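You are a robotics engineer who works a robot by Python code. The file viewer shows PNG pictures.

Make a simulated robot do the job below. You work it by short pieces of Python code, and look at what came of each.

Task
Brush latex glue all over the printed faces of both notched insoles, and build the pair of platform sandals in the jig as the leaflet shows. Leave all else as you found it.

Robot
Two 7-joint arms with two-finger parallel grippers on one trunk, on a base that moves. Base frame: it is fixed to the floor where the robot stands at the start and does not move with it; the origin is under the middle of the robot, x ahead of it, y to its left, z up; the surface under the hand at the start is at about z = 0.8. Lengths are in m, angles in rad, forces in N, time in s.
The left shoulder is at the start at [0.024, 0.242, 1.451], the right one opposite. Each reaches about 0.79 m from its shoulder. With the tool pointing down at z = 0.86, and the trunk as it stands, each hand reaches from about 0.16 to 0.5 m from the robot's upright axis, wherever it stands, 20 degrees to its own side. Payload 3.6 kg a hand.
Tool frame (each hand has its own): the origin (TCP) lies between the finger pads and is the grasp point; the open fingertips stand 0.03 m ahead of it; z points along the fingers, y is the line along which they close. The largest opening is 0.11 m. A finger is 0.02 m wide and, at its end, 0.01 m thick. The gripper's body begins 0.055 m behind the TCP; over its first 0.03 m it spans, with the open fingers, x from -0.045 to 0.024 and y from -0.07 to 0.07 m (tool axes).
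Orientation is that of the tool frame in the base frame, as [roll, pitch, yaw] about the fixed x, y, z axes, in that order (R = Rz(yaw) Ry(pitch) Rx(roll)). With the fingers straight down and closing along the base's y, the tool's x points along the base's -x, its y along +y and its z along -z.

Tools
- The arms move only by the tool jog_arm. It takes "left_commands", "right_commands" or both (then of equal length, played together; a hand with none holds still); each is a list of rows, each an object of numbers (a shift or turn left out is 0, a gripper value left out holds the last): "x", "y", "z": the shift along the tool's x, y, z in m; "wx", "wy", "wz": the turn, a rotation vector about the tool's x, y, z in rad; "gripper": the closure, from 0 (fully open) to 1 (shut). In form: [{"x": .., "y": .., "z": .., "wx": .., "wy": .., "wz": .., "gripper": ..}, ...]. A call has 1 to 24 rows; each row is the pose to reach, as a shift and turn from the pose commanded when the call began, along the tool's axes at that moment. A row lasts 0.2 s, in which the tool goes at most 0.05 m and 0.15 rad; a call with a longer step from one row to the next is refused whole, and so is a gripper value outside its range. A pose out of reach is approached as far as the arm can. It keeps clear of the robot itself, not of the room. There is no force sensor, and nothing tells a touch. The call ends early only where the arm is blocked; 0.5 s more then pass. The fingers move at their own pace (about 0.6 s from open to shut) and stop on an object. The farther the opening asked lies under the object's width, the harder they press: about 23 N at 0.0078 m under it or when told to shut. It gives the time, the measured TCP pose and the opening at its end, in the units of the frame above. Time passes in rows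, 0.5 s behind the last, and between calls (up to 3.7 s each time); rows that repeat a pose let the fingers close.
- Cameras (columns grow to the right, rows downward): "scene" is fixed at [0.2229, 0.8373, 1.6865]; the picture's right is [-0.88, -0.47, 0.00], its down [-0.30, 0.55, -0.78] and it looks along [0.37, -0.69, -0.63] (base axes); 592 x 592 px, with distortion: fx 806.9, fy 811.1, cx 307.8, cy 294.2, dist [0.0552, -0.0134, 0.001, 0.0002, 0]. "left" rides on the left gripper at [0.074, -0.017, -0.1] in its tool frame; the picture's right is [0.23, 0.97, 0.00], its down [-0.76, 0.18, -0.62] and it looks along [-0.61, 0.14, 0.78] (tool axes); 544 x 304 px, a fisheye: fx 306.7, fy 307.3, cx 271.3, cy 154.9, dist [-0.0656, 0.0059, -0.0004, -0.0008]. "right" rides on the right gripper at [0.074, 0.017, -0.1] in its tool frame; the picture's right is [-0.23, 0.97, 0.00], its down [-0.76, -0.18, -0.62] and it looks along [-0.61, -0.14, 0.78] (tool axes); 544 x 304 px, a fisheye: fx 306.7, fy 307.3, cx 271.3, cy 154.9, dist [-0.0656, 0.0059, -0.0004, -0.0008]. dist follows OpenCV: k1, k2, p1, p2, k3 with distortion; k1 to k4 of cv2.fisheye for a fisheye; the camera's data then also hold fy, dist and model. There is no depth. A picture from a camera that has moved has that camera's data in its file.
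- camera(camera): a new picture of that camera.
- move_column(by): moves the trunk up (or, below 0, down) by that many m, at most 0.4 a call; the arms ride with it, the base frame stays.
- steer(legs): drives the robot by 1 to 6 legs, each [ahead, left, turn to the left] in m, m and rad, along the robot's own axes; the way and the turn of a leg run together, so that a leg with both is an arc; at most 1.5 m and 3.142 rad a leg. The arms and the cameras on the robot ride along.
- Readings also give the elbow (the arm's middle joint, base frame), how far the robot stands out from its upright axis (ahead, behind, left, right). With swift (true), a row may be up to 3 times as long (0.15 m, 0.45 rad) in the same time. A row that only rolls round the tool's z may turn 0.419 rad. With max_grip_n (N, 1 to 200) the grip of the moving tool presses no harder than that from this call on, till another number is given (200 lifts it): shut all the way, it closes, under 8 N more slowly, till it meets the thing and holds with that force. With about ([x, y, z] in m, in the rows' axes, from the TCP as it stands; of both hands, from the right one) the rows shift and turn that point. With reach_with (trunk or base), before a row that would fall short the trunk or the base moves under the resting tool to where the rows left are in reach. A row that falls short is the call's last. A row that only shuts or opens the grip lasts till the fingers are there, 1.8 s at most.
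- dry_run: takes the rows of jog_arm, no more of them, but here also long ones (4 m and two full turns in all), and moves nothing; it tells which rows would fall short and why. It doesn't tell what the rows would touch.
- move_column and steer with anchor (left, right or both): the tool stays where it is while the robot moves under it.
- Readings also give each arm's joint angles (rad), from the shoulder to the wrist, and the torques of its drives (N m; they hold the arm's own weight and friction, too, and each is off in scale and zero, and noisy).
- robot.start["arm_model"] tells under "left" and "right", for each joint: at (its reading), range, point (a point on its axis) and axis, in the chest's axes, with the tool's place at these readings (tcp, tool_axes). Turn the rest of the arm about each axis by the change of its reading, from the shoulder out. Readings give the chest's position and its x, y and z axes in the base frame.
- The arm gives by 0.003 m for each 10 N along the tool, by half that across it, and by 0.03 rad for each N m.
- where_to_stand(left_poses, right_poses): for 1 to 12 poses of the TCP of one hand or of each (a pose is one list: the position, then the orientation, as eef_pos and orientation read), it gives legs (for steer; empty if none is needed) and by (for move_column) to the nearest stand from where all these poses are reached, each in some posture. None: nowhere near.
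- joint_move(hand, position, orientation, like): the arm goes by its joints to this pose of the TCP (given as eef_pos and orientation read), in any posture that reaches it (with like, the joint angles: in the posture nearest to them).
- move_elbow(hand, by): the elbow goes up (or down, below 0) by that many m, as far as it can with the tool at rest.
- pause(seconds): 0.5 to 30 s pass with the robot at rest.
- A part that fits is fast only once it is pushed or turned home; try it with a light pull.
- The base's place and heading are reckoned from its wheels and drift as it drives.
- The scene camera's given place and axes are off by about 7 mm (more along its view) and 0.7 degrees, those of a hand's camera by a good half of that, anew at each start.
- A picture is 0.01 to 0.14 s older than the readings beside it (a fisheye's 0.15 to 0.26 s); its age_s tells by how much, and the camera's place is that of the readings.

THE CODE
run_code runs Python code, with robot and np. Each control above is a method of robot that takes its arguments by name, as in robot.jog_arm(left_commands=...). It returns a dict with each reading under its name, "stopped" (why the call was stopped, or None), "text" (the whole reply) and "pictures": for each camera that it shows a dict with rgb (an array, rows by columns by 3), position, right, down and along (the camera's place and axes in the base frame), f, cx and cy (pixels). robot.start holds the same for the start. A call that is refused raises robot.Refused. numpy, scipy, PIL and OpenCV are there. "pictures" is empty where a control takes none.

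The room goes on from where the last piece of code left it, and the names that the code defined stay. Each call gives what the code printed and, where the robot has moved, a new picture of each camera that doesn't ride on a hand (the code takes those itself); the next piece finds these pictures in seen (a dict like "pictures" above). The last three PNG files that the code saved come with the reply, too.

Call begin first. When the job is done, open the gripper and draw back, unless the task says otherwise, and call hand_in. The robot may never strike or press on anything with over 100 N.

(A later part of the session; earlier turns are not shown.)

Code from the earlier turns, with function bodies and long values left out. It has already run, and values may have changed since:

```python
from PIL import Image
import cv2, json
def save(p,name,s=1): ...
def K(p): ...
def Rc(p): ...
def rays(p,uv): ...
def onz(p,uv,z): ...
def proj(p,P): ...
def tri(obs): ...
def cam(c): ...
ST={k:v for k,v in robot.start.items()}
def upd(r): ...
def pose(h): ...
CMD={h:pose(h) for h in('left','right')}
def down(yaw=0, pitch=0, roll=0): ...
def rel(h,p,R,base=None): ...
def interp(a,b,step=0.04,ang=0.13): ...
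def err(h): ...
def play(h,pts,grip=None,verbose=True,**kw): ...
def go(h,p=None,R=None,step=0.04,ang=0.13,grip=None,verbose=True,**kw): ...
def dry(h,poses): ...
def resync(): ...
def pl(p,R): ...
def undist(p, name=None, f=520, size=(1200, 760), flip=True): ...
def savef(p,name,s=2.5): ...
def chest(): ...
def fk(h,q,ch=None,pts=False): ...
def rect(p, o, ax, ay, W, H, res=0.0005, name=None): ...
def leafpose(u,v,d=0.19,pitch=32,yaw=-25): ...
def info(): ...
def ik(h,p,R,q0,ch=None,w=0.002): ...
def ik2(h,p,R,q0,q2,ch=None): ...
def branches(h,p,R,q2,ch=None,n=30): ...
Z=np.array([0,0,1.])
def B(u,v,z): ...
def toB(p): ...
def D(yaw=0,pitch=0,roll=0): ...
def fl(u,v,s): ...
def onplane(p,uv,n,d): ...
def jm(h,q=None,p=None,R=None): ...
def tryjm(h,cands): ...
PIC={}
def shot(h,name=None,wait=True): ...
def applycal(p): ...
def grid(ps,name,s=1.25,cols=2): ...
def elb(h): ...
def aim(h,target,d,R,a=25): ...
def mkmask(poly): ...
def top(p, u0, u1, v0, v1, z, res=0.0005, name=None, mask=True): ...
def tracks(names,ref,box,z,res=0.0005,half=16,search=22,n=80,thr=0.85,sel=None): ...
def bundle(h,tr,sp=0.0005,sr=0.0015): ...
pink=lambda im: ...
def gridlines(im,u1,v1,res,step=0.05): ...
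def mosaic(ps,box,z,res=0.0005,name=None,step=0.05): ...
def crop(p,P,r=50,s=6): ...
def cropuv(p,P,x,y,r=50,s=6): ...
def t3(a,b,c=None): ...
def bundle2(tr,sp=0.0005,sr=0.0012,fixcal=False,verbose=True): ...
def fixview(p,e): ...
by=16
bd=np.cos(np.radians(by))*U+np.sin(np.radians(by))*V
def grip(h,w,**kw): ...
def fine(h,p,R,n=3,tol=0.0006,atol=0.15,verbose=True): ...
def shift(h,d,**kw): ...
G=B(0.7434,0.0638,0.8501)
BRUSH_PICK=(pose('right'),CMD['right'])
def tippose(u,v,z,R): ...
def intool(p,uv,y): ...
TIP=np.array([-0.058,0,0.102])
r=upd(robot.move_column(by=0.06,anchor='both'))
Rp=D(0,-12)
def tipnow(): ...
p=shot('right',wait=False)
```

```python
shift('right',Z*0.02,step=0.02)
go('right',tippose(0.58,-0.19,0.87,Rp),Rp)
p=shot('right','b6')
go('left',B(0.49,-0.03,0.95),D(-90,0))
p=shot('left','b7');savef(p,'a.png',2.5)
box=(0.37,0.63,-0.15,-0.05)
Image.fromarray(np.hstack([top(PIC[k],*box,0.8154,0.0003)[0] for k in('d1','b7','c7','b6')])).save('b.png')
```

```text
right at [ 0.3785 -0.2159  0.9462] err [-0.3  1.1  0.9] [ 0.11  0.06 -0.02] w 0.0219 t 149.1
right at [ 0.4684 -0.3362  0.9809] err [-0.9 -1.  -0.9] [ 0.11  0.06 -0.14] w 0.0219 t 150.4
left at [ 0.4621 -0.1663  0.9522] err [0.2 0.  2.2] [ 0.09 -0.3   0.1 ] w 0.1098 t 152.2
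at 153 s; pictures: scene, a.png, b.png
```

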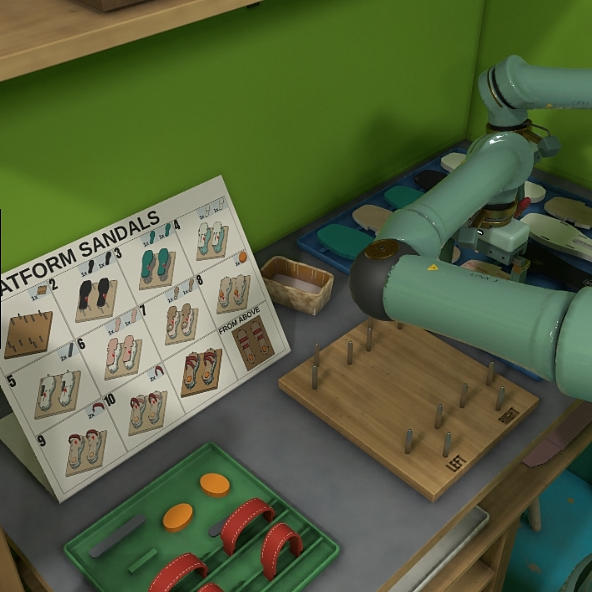

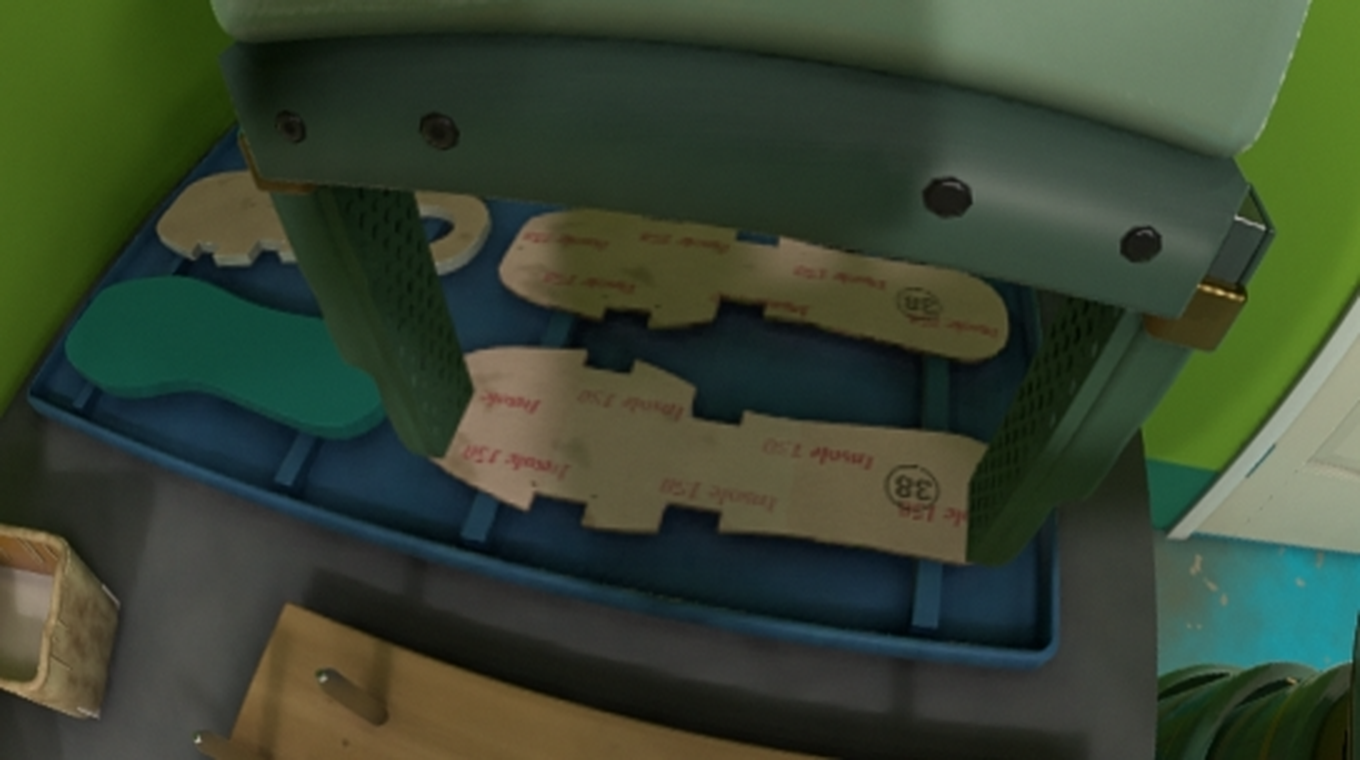

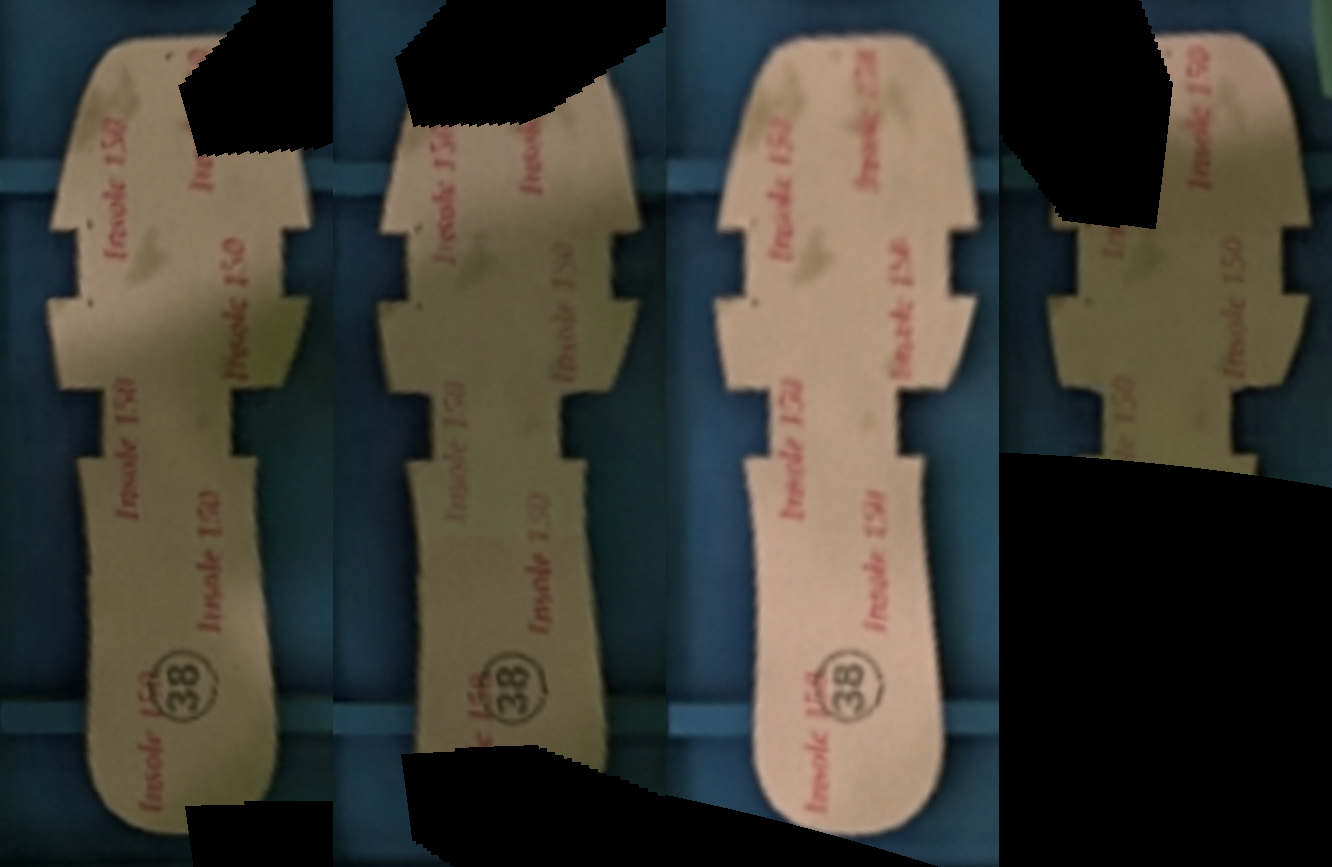

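```python
go('right',tippose(0.66,-0.25,0.90,D(0,5)),D(0,5))
go('left',B(0.49,0.0,1.02),D(-85,0))
p=shot('left','b8')
def enh(im,lo=None,hi=None):
    f=cv2.GaussianBlur(im.astype(np.float32),(0,0),2)+1
    m=(f[...,0]>70)&(f[...,0]>f[...,2]*1.15)
    x=np.log(f[...,0]/f[...,1]);
    lo_,hi_=np.percentile(x[m],[3,92])
    o=cv2.applyColorMap(np.clip((x-lo_)/(hi_-lo_)*255,0,255).astype(np.uint8),cv2.COLORMAP_TURBO)[...,::-1].copy();o[~m]=0;return o
a=top(PIC['b7'],*box,0.8154,0.0003)[0];b=top(PIC['b8'],*box,0.8154,0.0003)[0]
Image.fromarray(np.hstack([np.clip(a*1.7,0,255).astype(np.uint8),enh(a),np.clip(b*1.3,0,255).astype(np.uint8),enh(b)])).save('a.png')
```

```text
right at [ 0.5009 -0.4078  0.9964] err [ 1.6 -1.3 -0.2] [ 0.09 -0.01  0.  ] w 0.0219 t 153.7
left at [ 0.4685 -0.1385  1.0213] err [-1.8 -1.   1.3] [ 0.04 -0.39  0.25] w 0.1098 t 154.6
at 155 s; pictures: scene, a.png
```

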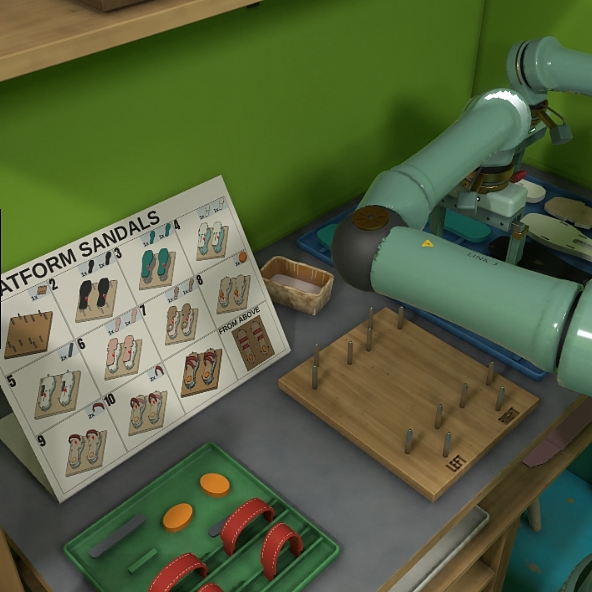

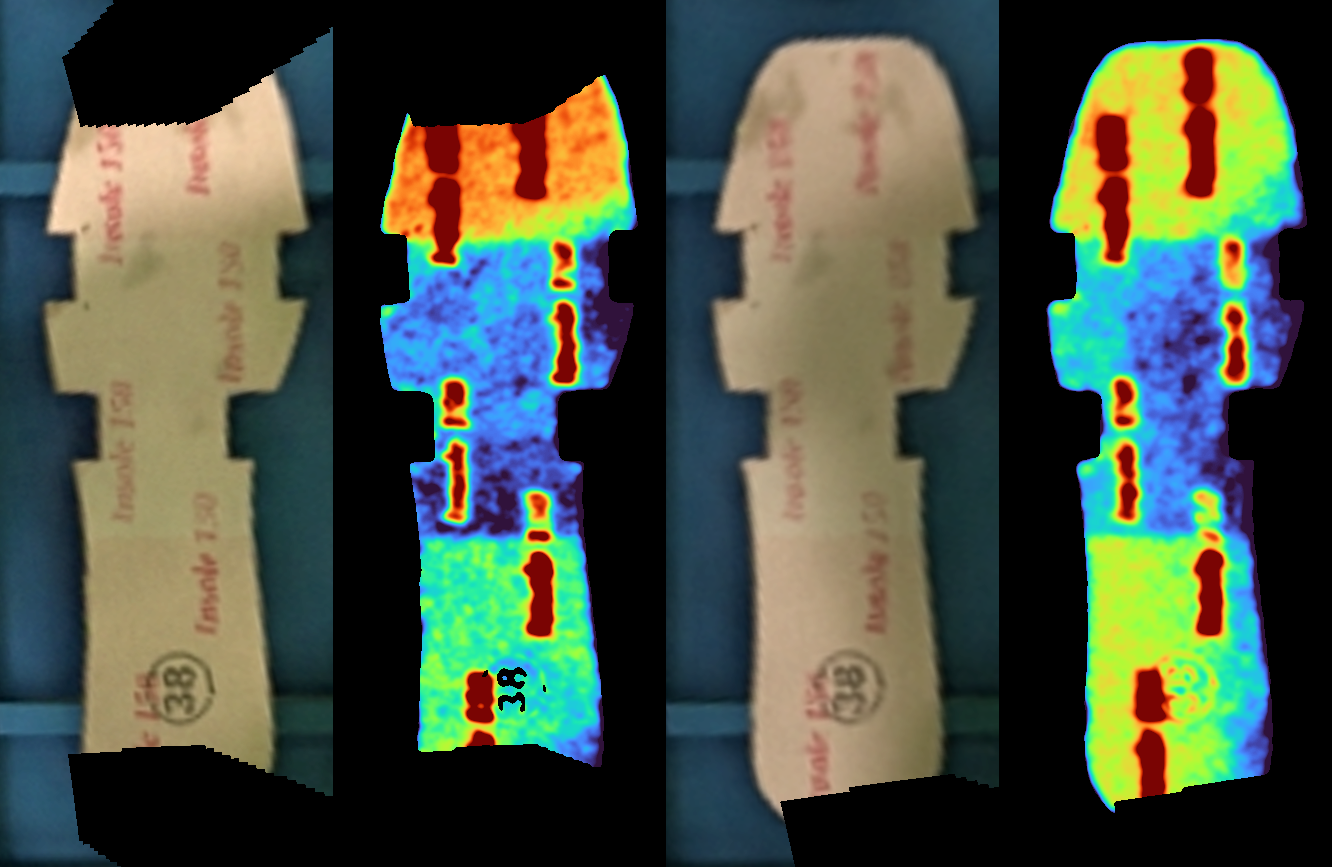

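```python
Pc=B(0.51,-0.105,0.83)
print(intool(PIC['b5'],cropuv(PIC['b5'],Pc,540,478,70,5),0.02),intool(PIC['b4'],cropuv(PIC['b4'],Pc,138,405,70,5),0.02))
LWATCH=(B(0.48,0.09,0.93),D(-90,25))
go('left',*LWATCH)
def stroke(pts,z,step=0.01,R=None):
    R=R or Rp
    go('right',tippose(*pts[0],z+0.015,R),R,verbose=False)
    path=interp(CMD['right'],(tippose(*pts[0],z,R),R),0.005)
    for q in pts[1:]: path+=interp(path[-1],(tippose(*q,z,R),R),step)
    play('right',path,verbose=False);print('end tip',tipnow(),ST['right_gripper_width'])
    go('right',tippose(*pts[-1],z+0.02,R),R,step=0.01,verbose=False)
def inspect(vs=(-0.10,),name='a.png'):
    go('right',tippose(0.66,-0.27,0.90,D(0,5)),D(0,5),verbose=False)
    ims=[]
    for v in vs:
        go('left',B(0.50,v+0.09,1.03),D(-80,0),verbose=False);p=shot('left','insp%d'%round(-v*100))
        b=top(p,0.36,0.64,v-0.055,v+0.055,0.8154,0.0003)[0];ims+=[np.clip(b*1.2,0,255).astype(np.uint8),enh(b)]
    Image.fromarray(np.hstack(ims)).save(name)
    go('left',*LWATCH,verbose=False)
stroke([(0.48,-0.103),(0.37,-0.103)],0.8135)
stroke([(0.617,-0.102),(0.54,-0.102)],0.8135)
inspect()
```

```text
[-0.0611  0.02    0.0978] [-0.0566  0.02    0.0993]
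left at [ 0.4871 -0.0479  0.9297] err [ 1.1  0.4 -0.3] [-0.21 -0.57  0.09] w 0.1098 t 156.3
end tip [ 0.3696 -0.1031  0.8139] 0.0219
end tip [ 0.539  -0.1023  0.8142] 0.0219
at 172 s; pictures: scene, a.png
```

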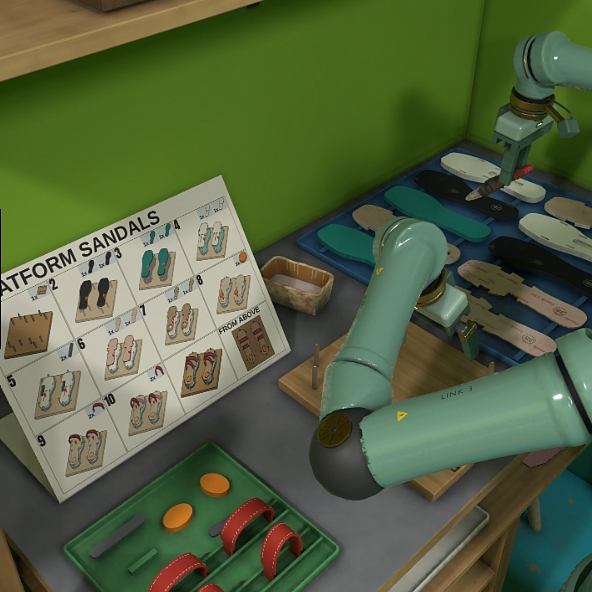

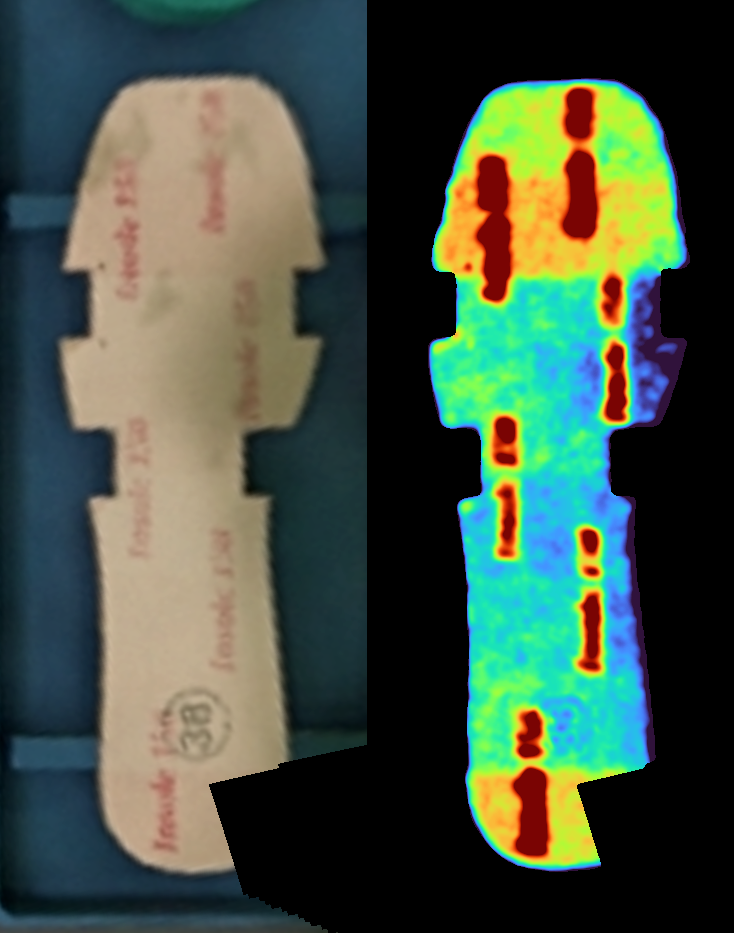

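```python
TIP=np.array([-0.060,0,0.099])
pk,Rk=BRUSH_PICK[0]
print(toB(pk+Rk.apply(TIP)))
for pt,u in((25,0.822),(20,0.812),(16,0.80),(12,0.79)):
    R=D(by,pt);tp=B(u,0.0638+(u-0.7434)*np.tan(np.radians(by)),0.807);p=tp-R.apply(TIP)
    ax=R.apply([-0.645,0,0.764]);s=(u-0.723)/np.cos(np.radians(by))/np.hypot(ax[0],ax[1])
    print(pt,toB(p),'axis z at rim',0.807-ax[2]*s,dry('right',[(p+Z*0.07,R),(p,R)])[:200])
```

```text
[0.8284 0.0868 0.806 ]
25 [0.7295 0.0598 0.8714] axis z at rim 0.8546480622417221 right hand would fall short: row 2 (row 2: joint 2 at its end (1 is at the shoulder); short by 0.035 m and 0.0 rad; the last pose is in reach with the trunk moved by -0.15 m; with reach_with the robot
20 [0.7253 0.0586 0.8795] axis z at rim 0.8600840687754364 right hand would fall short: row 1, 2 (row 1: joint 2 at its end (1 is at the shoulder); short by 0.007 m and 0.0 rad; the last pose is in reach with the trunk moved by -0.15 m; with reach_with the ro
16 [0.7183 0.0566 0.8856] axis z at rim 0.860680172200622 right hand would fall short: row 1, 2 (row 1: joint 2 at its end (1 is at the shoulder); short by 0.014 m and 0.017 rad; the last pose is in reach with the trunk moved by -0.05 m; with reach_with the 
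12 [0.7138 0.0553 0.8914] axis z at rim 0.8611186614160486 right hand would fall short: row 1, 2 (row 1: joint 2 at its end (1 is at the shoulder); short by 0.023 m and 0.017 rad; the last pose is in reach with the trunk moved by -0.2 m; with reach_with the r
at 172 s; pictures: scene
```

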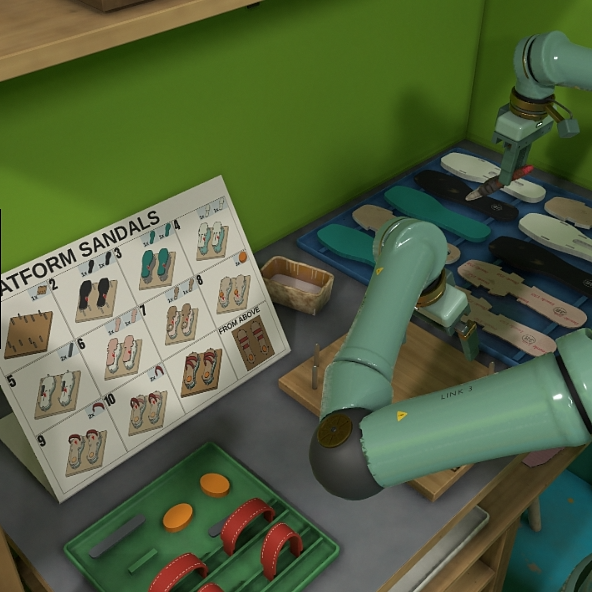

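```python
def column(z):
    d=z-ST['chest position'][2]
    if abs(d)<0.008: return
    r=upd(robot.move_column(by=float(d),anchor='both'))
    if r['stopped'] or 'out of reach' in r['text']: print('column:',r['stopped'],[l for l in r['text'].split('\n') if 'reach' in l])
    for h in CMD:
        e,a=err(h)
        if np.linalg.norm(e)>0.004: print('column drift',h,e,a);CMD[h]=pose(h)
LPARK=(B(0.55,0.33,0.95),D(-60,15))
def dip(look=False):
    go('left',*LPARK,verbose=False)
    go('right',B(0.62,-0.08,0.97),D(8,15),verbose=False)
    column(1.125)
    R=D(by,21);p=B(0.822,0.0855,0.807)-R.apply(TIP)
    if not go('right',p+Z*0.07-bd*0.005,R,verbose=False): return False
    if not go('right',p,R,step=0.015): return False
    print('tip',tipnow());upd(robot.pause(seconds=1.0))
    if look: a=crop(cam('scene'),G+Z*0.02,50,6)
    go('right',p+Z*0.07-bd*0.005,R,step=0.02,verbose=False);upd(robot.pause(seconds=1.0))
    if look: Image.fromarray(np.hstack([a,crop(cam('scene'),G+Z*0.02,50,6)])).save('dip.png')
    go('right',B(0.60,-0.09,0.97),D(5,10),verbose=False)
    column(1.185);return True
resync()
go('left',B(0.62,0.47,0.95),D(-50,10));LPARK=CMD['left']
dip(True)
```

```text
left at [0.7288 0.2783 0.9495] err [ 1.8  1.2 -0.5] [-0.42  0.47 -0.19] w 0.1098 t 174.5
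right at [ 0.7218 -0.1465  0.8795] err [0.3 1.7 1.6] [ 0.19 -0.09  0.05] w 0.0219 t 181.1
tip [0.8219 0.0875 0.8087]
at 187 s; pictures: scene, dip.png
```

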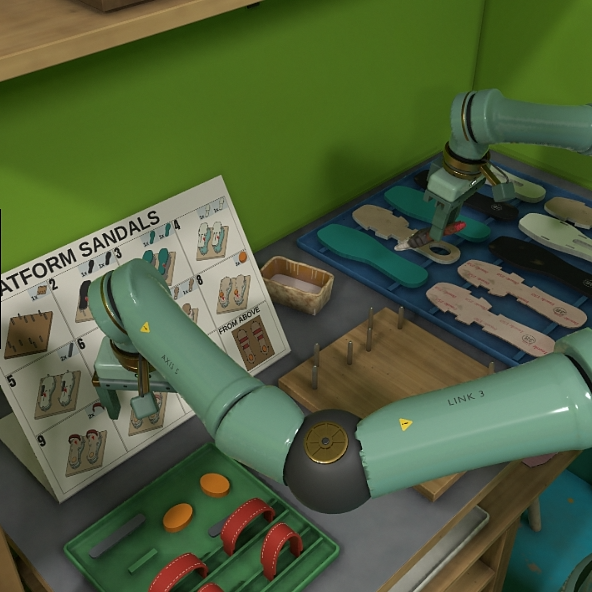

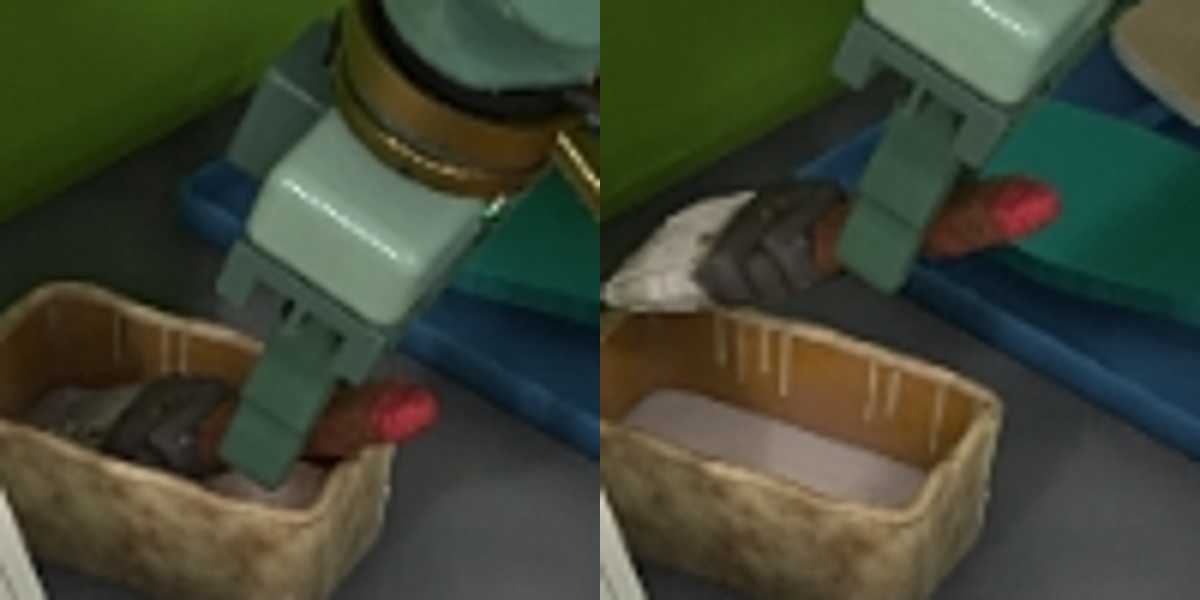

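```python
stroke([(0.616,-0.102),(0.555,-0.102)],0.8140,step=0.007)
stroke([(0.425,-0.103),(0.383,-0.103)],0.8140,step=0.007)
go('left',*LWATCH,verbose=False)
def inspect(vs=(-0.10,),name='a.png'):
    go('right',tippose(0.70,-0.30,0.90,D(0,5)),D(0,5),verbose=False)
    ims=[]
    for v in vs:
        go('left',B(0.485,v+0.085,1.05),D(-80,0),verbose=False);p=shot('left','insp%d'%round(-v*100))
        b=top(p,0.36,0.64,v-0.055,v+0.055,0.8154,0.0003)[0];ims+=[np.clip(b*1.2,0,255).astype(np.uint8),enh(b)]
    Image.fromarray(np.hstack(ims)).save(name)
    go('left',*LWATCH,verbose=False)
inspect()
```

```text
end tip [ 0.555  -0.1018  0.8129] 0.0216
end tip [ 0.3831 -0.1018  0.8142] 0.0216
at 205 s; pictures: scene, a.png
```

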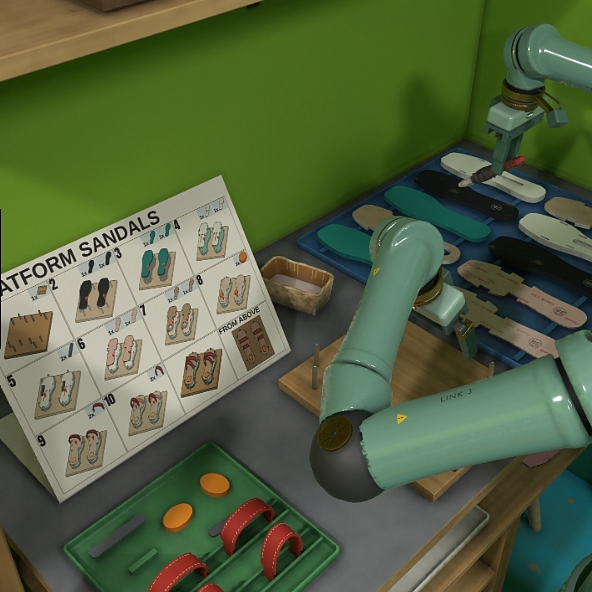

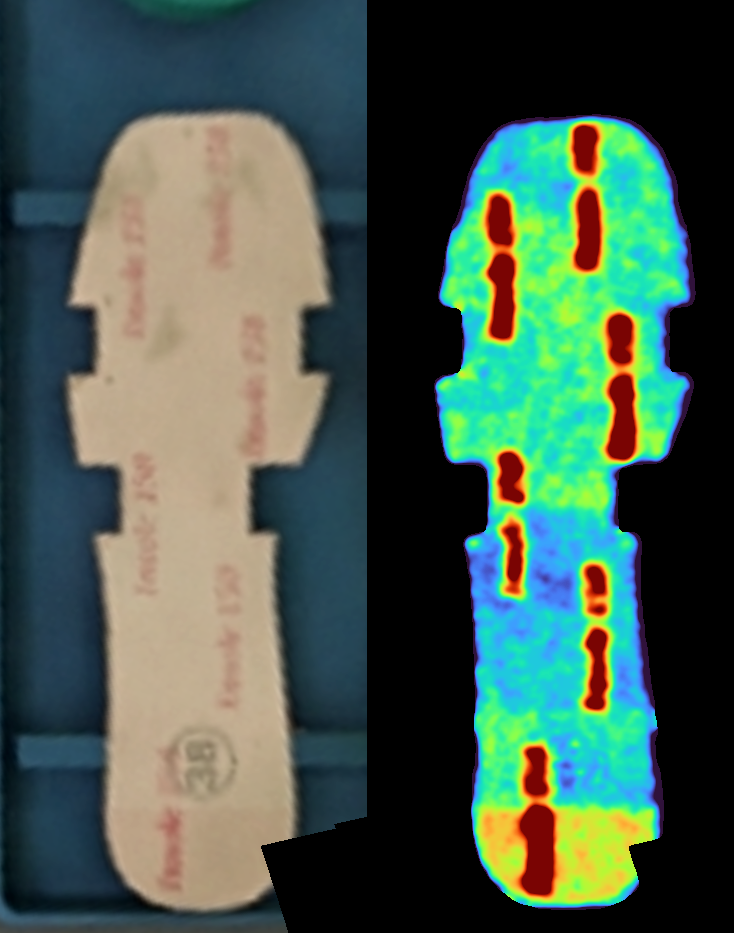

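```python
go('left',B(0.44,0.09,0.925),D(-90,25),verbose=False)
go('right',tippose(0.372,-0.104,0.835,Rp),Rp)
p0=shot('left');p0['rt']=pose('right')
go('right',tippose(0.372,-0.104,0.8145,Rp),Rp,step=0.005);print(tipnow())
p1=shot('left');p1['rt']=pose('right')
Pc=B(0.42,-0.105,0.83)
Image.fromarray(np.hstack([crop(p,Pc,70,5) for p in(p0,p1)])).save('a.png')
```

```text
right at [ 0.2906 -0.1937  0.9442] err [-0.7 -0.2 -0.1] [-0.2   0.03 -0.08] w 0.0216 t 207.7
right at [ 0.2918 -0.1931  0.9245] err [0.5 0.4 0.7] [-0.04  0.17 -0.16] w 0.0216 t 209.7
[ 0.3721 -0.1037  0.8151]
at 210 s; pictures: scene, a.png
```

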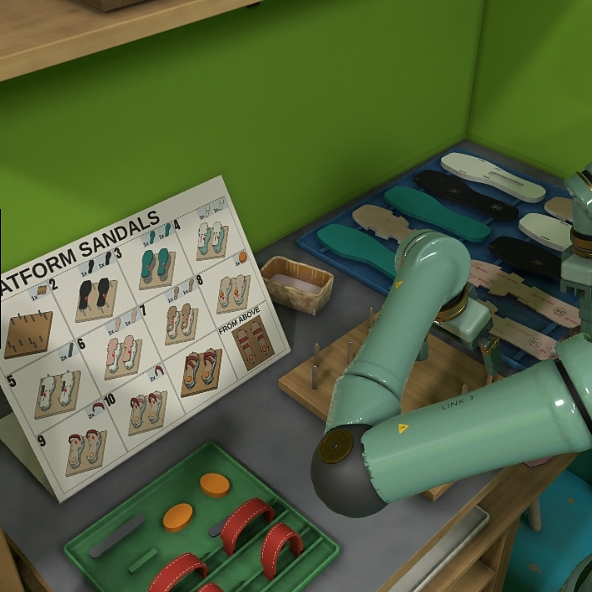

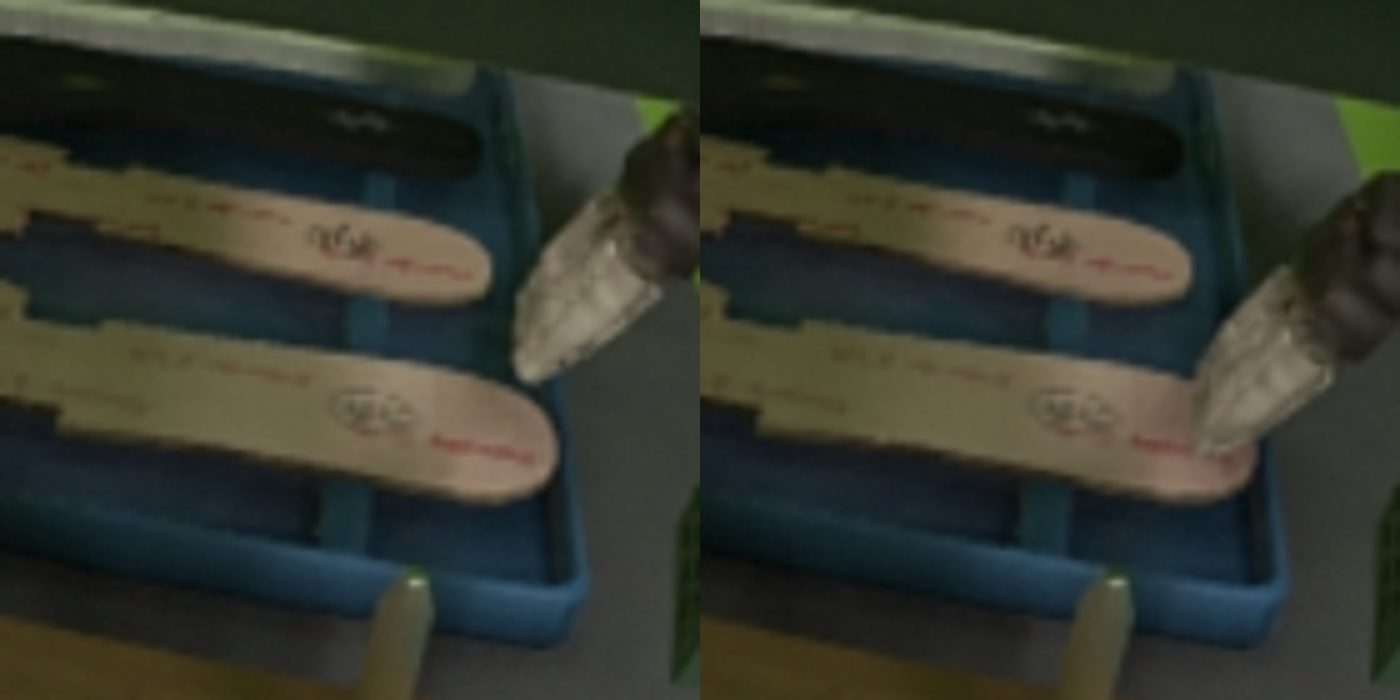

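```python
print(intool(p0,cropuv(p0,Pc,530,383,70,5),0.02),intool(p1,cropuv(p1,Pc,1210-700,455,70,5),0.02))
pr=shot('right',wait=False)
print(toB(onz(p1,cropuv(p1,Pc,1210-700,455,70,5),0.8154)))
def red(p):
    f=p['rgb'].astype(float);m=(f[...,0]>120)&(f[...,0]>2.2*f[...,1]);m[:40]=0;m[:,:200]=0;m[:,340:]=0;y,x=np.nonzero(m);return x.mean(),y.mean(),len(x)
print(red(pr),red(PIC['b3']),red(PIC['b6']))
```

```text
[-0.0666  0.02    0.0922] [-0.0662  0.02    0.0911]
[[ 0.378  -0.0947  0.8154]]
(np.float64(279.77319587628864), np.float64(85.84364261168385), 582) (np.float64(280.57190082644627), np.float64(95.86446280991736), 605) (np.float64(277.55227882037536), np.float64(91.87533512064343), 746)
at 210 s; pictures: none, as the robot has not moved
```

```python
def retip():
    global TIP
    x,y,n=red(shot('right',wait=False));a=np.radians(35.5+(95.9-y)*0.71)
    TIP=np.array([-0.098*np.sin(a),0,0.02+0.098*np.cos(a)]);print('tip',TIP,round(np.degrees(a),1),n)
retip()
Rp=D(0,-18)
go('right',tippose(0.372,-0.104,0.825,Rp),Rp)
go('right',tippose(0.372,-0.104,0.8145,Rp),Rp,step=0.004);print(tipnow())
p0=shot('left')
go('right',tippose(0.40,-0.104,0.8145,Rp),Rp,step=0.005);print(tipnow())
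p1=shot('left')
go('right',tippose(0.40,-0.104,0.84,Rp),Rp,step=0.01)
p2=shot('left');retip()
Image.fromarray(np.hstack([crop(p,Pc,65,4) for p in(p0,p1,p2)])).save('a.png')
```

```text
tip [-0.0664  0.      0.0921] 42.7 566
right at [ 0.2943 -0.1943  0.9337] err [-0.3  0.2  0.6] [-0.    0.11  0.06] w 0.0216 t 211.0
right at [ 0.2959 -0.1933  0.9225] err [ 1.3  1.2 -0.1] [-0.    0.11  0.06] w 0.0216 t 211.9
[ 0.3728 -0.1025  0.8143]
right at [ 0.3213 -0.202   0.9237] err [-0.1  0.3  1.1] [0.19 0.35 0.02] w 0.0216 t 213.9
[ 0.399  -0.1035  0.8154]
right at [ 0.3212 -0.2019  0.9484] err [-0.2  0.4  0.3] [ 0.09  0.2  -0.02] w 0.0216 t 215.5
tip [-0.0669  0.      0.0916] 43.1 527
at 216 s; pictures: scene, a.png
```

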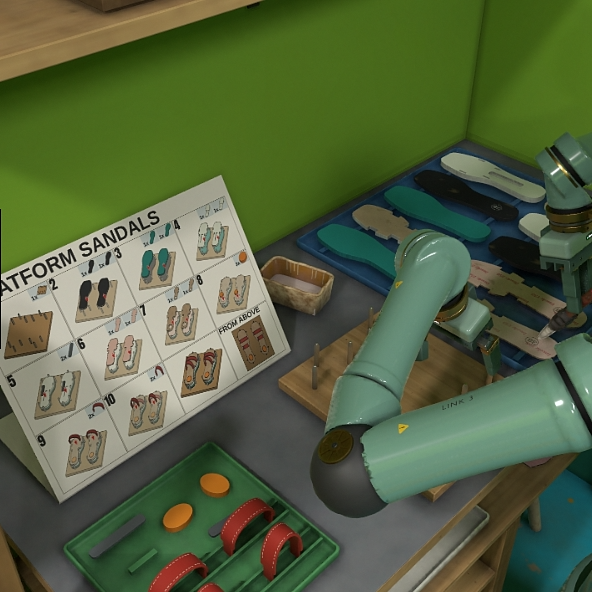

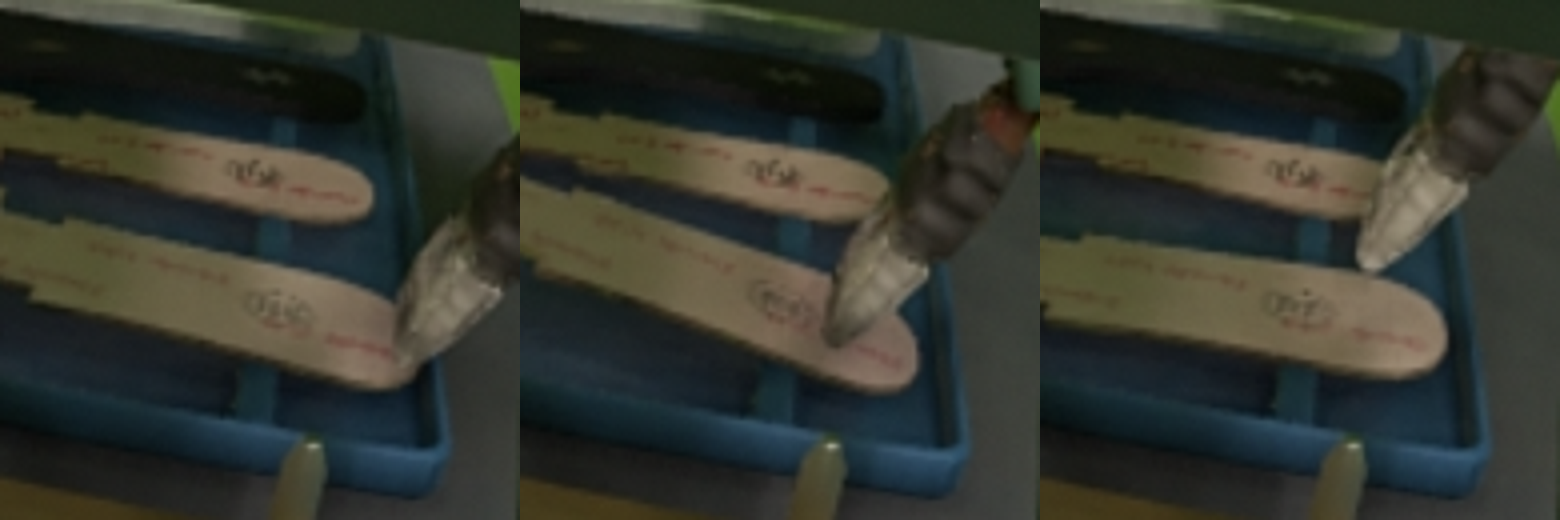

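```python
go('right',tippose(0.50,-0.12,0.87,Rp),Rp,verbose=False)
def dip(look=False):
    go('left',*LPARK,verbose=False)
    go('right',B(0.62,-0.08,0.97),D(8,15),verbose=False)
    column(1.125)
    a=np.degrees(np.arctan2(-TIP[0],TIP[2]-0.02))
    R=D(by,58-a);p=B(0.820,0.0850,0.810)-R.apply(TIP)
    if not go('right',p+Z*0.07-bd*0.005,R,verbose=False): return False
    if not go('right',p,R,step=0.015,verbose=False): return False
    print('dip tip',tipnow());upd(robot.pause(seconds=1.0))
    if look: a=crop(cam('scene'),G+Z*0.02,50,6)
    go('right',p+Z*0.07-bd*0.005,R,step=0.02,verbose=False);upd(robot.pause(seconds=1.0))
    if look: Image.fromarray(np.hstack([a,crop(cam('scene'),G+Z*0.02,50,6)])).save('dip.png')
    go('right',B(0.60,-0.09,0.97),D(5,5),verbose=False)
    column(1.185);retip();return True
stroke([(0.56,-0.200),(0.43,-0.200)],0.8165,step=0.008);retip()
if dip(True):
    stroke([(0.615,-0.200),(0.53,-0.200)],0.8168,step=0.007);retip()
    stroke([(0.385,-0.200),(0.45,-0.200)],0.8168,step=0.007);retip()
    go('left',*LWATCH,verbose=False)
    inspect((-0.10,-0.20))
```

```text
end tip [ 0.4308 -0.1989  0.8173] 0.0216
tip [-0.0705  0.      0.0881] 46.0 578
!! right stopped: None err [-0.0118 -0.009  -0.0016] [ 0.1433 -0.1526 -0.8488]
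clock: 231.1
left_eef_pos: [0.7312, 0.2786, 0.9489]
left_orientation: [-3.138, 0.176, 1.982]
left_gripper_width: 0.1098
left_joint angles: [1.354, 1.091, -0.846, 1.299, 2.133, -2.115, -0.009]
left_joint torques: [14.98, 5.88, 6.85, 1.16, 0.17, 0.18, -0.05]
left_elbow: [0.4488, 0.3937, 1.0666]
right_eef_pos: [0.7068, -0.1571, 0.9499]
right_orientation: [3.139, 0.212, 3.121]
right_gripper_width: 0.0216
right_joint angles: [1.728, -0.38, -1.019, 0.304, 1.492, -1.789, 0.909]
right_joint torques: [20.21, 0.64, 1.4, 4.08, -0.15, 0.08, -0.1]
right_elbow: [0.3836, -0.2304, 1.1181]
right hand out of reach, approached as far as the arm can: row 5 (row 5: joint 2 at its end (1 is at the shoulder); shor
!! right stopped: None err [-0.0184 -0.0098  0.0071] [ 0.0833 -0.4384 -0.9179]
clock: 232.5
left_eef_pos: [0.7311, 0.2795, 0.9469]
left_orientation: [-3.137, 0.174, 1.982]
left_gripper_width: 0.1098
left_joint angles: [1.347, 1.087, -0.845, 1.293, 2.128, -2.108, -0.016]
left_joint torques: [16.56, 7.15, 6.78, 1.2, 0.18, 0.03, 0.13]
left_elbow: [0.448, 0.391, 1.0717]
right_eef_pos: [0.7052, -0.1579, 0.8886]
right_orientation: [3.14, 0.217, 3.12]
right_gripper_width: 0.0216
right_joint angles: [1.655, -0.41, -1.19, 0.197, 1.531, -1.585, 0.787]
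right_joint torques: [20.67, 0.18, 1.44, 3.33, -0.22, 0.05, -0.07]
right_elbow: [0.383, -0.2187, 1.0998]
right hand out of reach, approached as far as the arm can: row 5 (row 5: joint 2 at its end (1 is at the shoulder); short by 0
dip tip [0.8059 0.0693 0.8178]
!! right stopped: None err [-0.017  -0.0097  0.01  ] [ 0.0833 -0.4384 -0.9179]
clock: 234.7
left_eef_pos: [0.7309, 0.2799, 0.9473]
left_orientation: [-3.138, 0.174, 1.982]
left_gripper_width: 0.1098
left_joint angles: [1.351, 1.089, -0.845, 1.297, 2.131, -2.114, -0.01]
left_joint torques: [15.32, 6.14, 6.73, 1.51, 0.19, 0.13, 0.0]
left_elbow: [0.4516, 0.3908, 1.0708]
right_eef_pos: [0.7016, -0.1578, 0.9615]
right_orientation: [3.14, 0.217, 3.12]
right_gripper_width: 0.0216
right_joint angles: [1.754, -0.281, -1.253, 0.483, 1.742, -1.808, 1.025]
right_joint torques: [20.74, 1.13, 3.03, 1.88, -0.18, -0.06, -0.15]
right_elbow: [0.3861, -0.256, 1.1195]
right joints allow a turn about the tool's z of: [1.92, -4.014]
trunk travel left (down, up): [-0.237, 0.526]
robot x, y, 
!! right stopped: None err [-0.0197 -0.0087  0.0049] [-0.0685 -0.4968 -0.8203]
clock: 237.2
left_eef_pos: [0.7309, 0.2798, 0.9473]
left_orientation: [-3.138, 0.176, 1.982]
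left_gripper_width: 0.1098
left_joint angles: [1.349, 1.087, -0.845, 1.295, 2.129, -2.112, -0.014]
left_joint torques: [15.41, 7.38, 6.57, 1.17, 0.14, 0.17, 0.08]
left_elbow: [0.4516, 0.3908, 1.0708]
right_eef_pos: [0.5309, -0.2635, 0.9749]
right_orientation: [3.141, 0.096, 2.93]
right_gripper_width: 0.0216
right_joint angles: [1.77, 0.464, -1.419, 1.705, 2.189, -2.066, 1.836]
right_joint torques: [18.8, 1.18, 7.69, -0.72, -0.11, -0.28, -0.04]
right_elbow: [0.3193, -0.472, 1.1204]
right joints allow a turn about the tool's z of: [1.92, -5.236]
trunk travel left (down, up): [-0.237, 0.526]
robot x, y,
column drift left [ 0.0046  0.0025 -0.0032] [-0.0759  0.2497 -0.1854]
column drift right [-0.0203 -0.0074  0.0065] [-0.1903 -0.4716 -0.7744]
tip [-0.0678  0.      0.0908] 43.8 936
end tip [ 0.531  -0.1995  0.8146] 0.0216
tip [-0.0763  0.      0.0816] 51.1 609
end tip [ 0.4495 -0.1988  0.8184] 0.0219
tip [0.0115 0.     0.1173] -6.7 248
at 260 s; pictures: scene, dip.png, a.png
```

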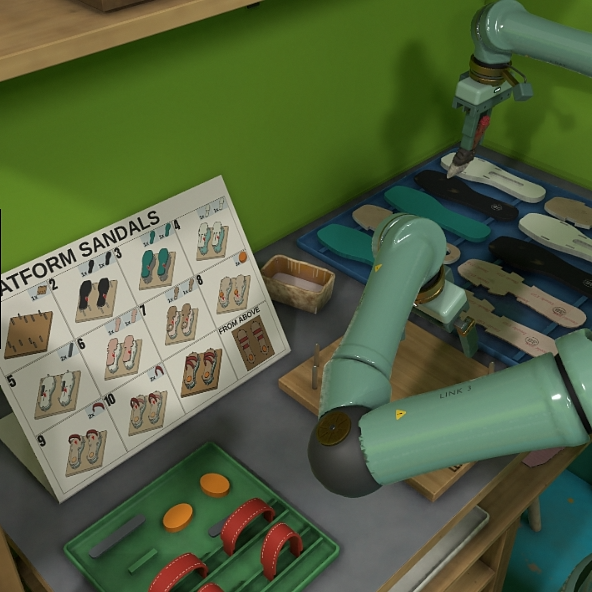

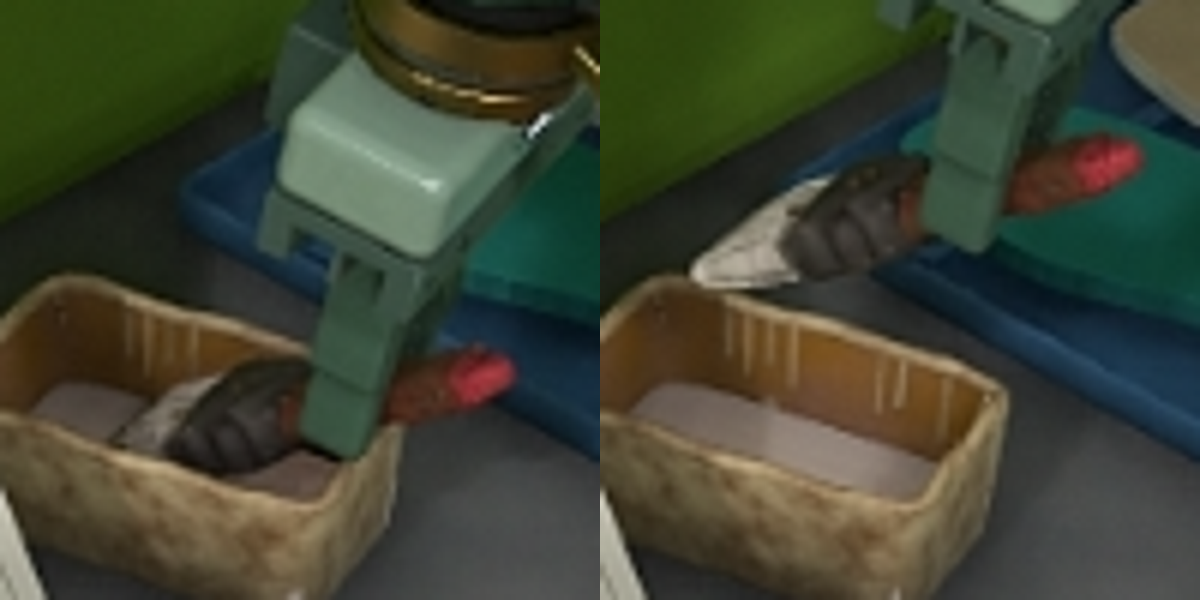

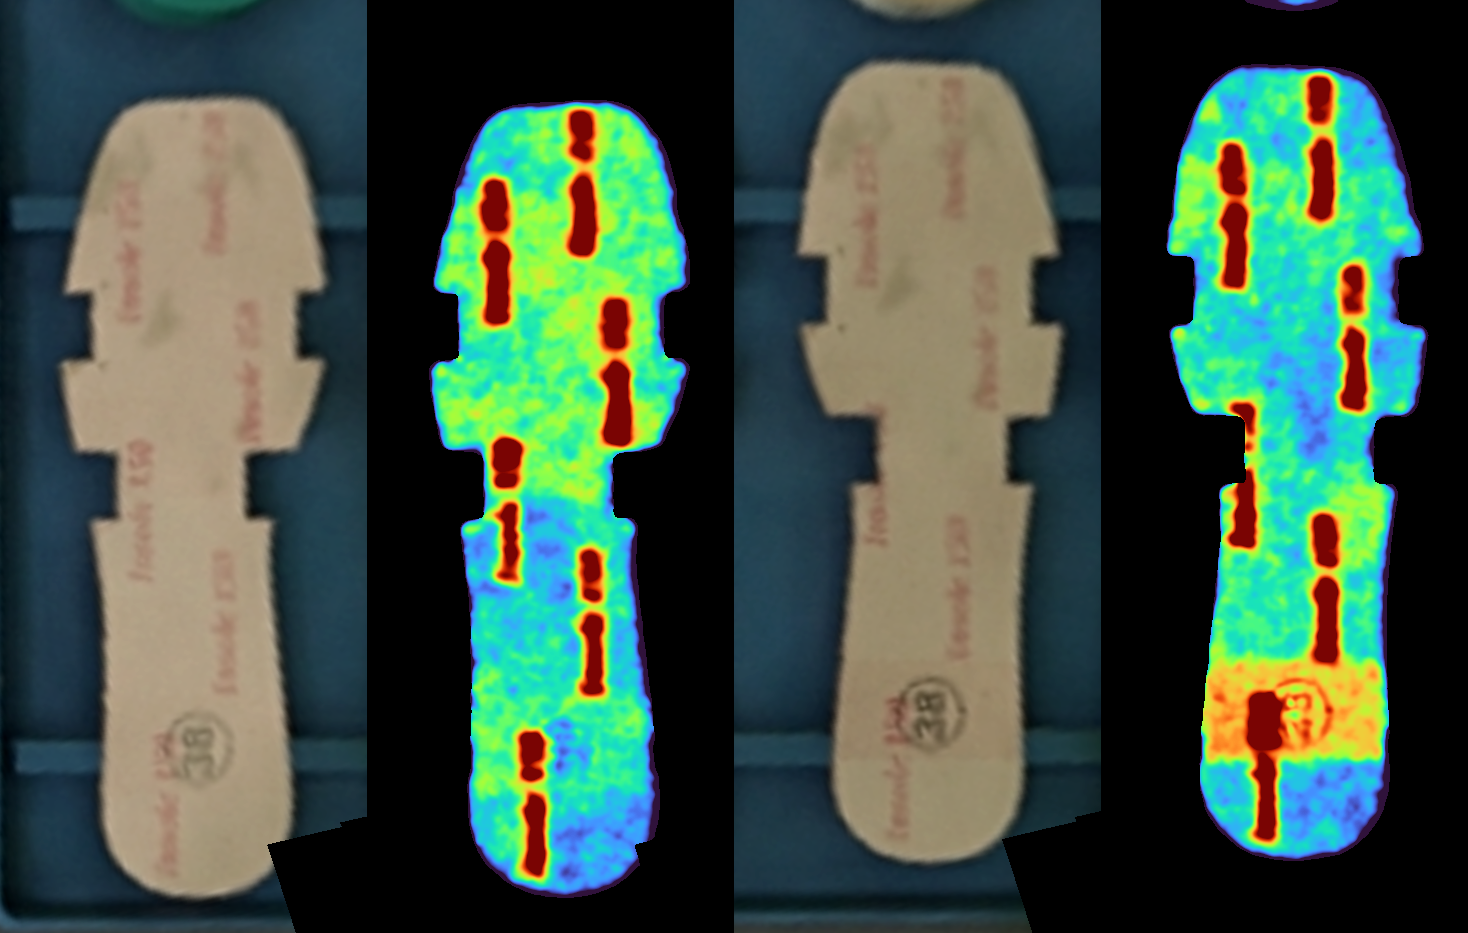

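```python
class Short(Exception): pass
def play(h,pts,grip=None,verbose=True,tol=0.007,**kw):
    for i in range(0,len(pts),24):
        ch=pts[i:i+24]; rows=[rel(h,p,R) for p,R in ch]
        if grip is not None:
            for r_ in rows: r_['gripper']=float(grip)
        r=upd(robot.jog_arm(**{h+'_commands':rows},**kw))
        CMD[h]=ch[-1]
        e,a=err(h)
        if r['stopped'] or 'out of reach' in r['text'] or np.linalg.norm(e)>tol or np.linalg.norm(a)>2.5:
            msg=[l for l in r['text'].split('\n') if 'reach' in l or 'block' in l]
            if r['stopped'] or msg: CMD[h]=pose(h)
            raise Short('%s stopped=%s err=%s %s %s'%(h,r['stopped'],e,a,msg))
    if verbose: print(h,'at',toB(pose(h)[0]),'err',np.round(toB(e)*1000,1),np.round(a,2),'w',ST[h+'_gripper_width'],'t',ST['clock'])
    return True
resync()
go('right',B(0.52,-0.11,0.98),D(0,0))
go('left',B(0.50,0.09,0.93),D(-90,35))
p=shot('left','b9');p['rt']=pose('right');savef(p,'a.png',2.5)
pr=shot('right',wait=False);savef(pr,'b.png',2)
```

```text
right at [ 0.5196 -0.1099  0.9819] err [-0.4  0.1  1.9] [-0.05 -0.05 -0.06] w 0.0223 t 262.0
left at [0.4995 0.0908 0.9296] err [-0.5  0.8 -0.4] [ 0.36 -0.18 -0.25] w 0.1098 t 262.9
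at 263 s; pictures: scene, a.png, b.png
```

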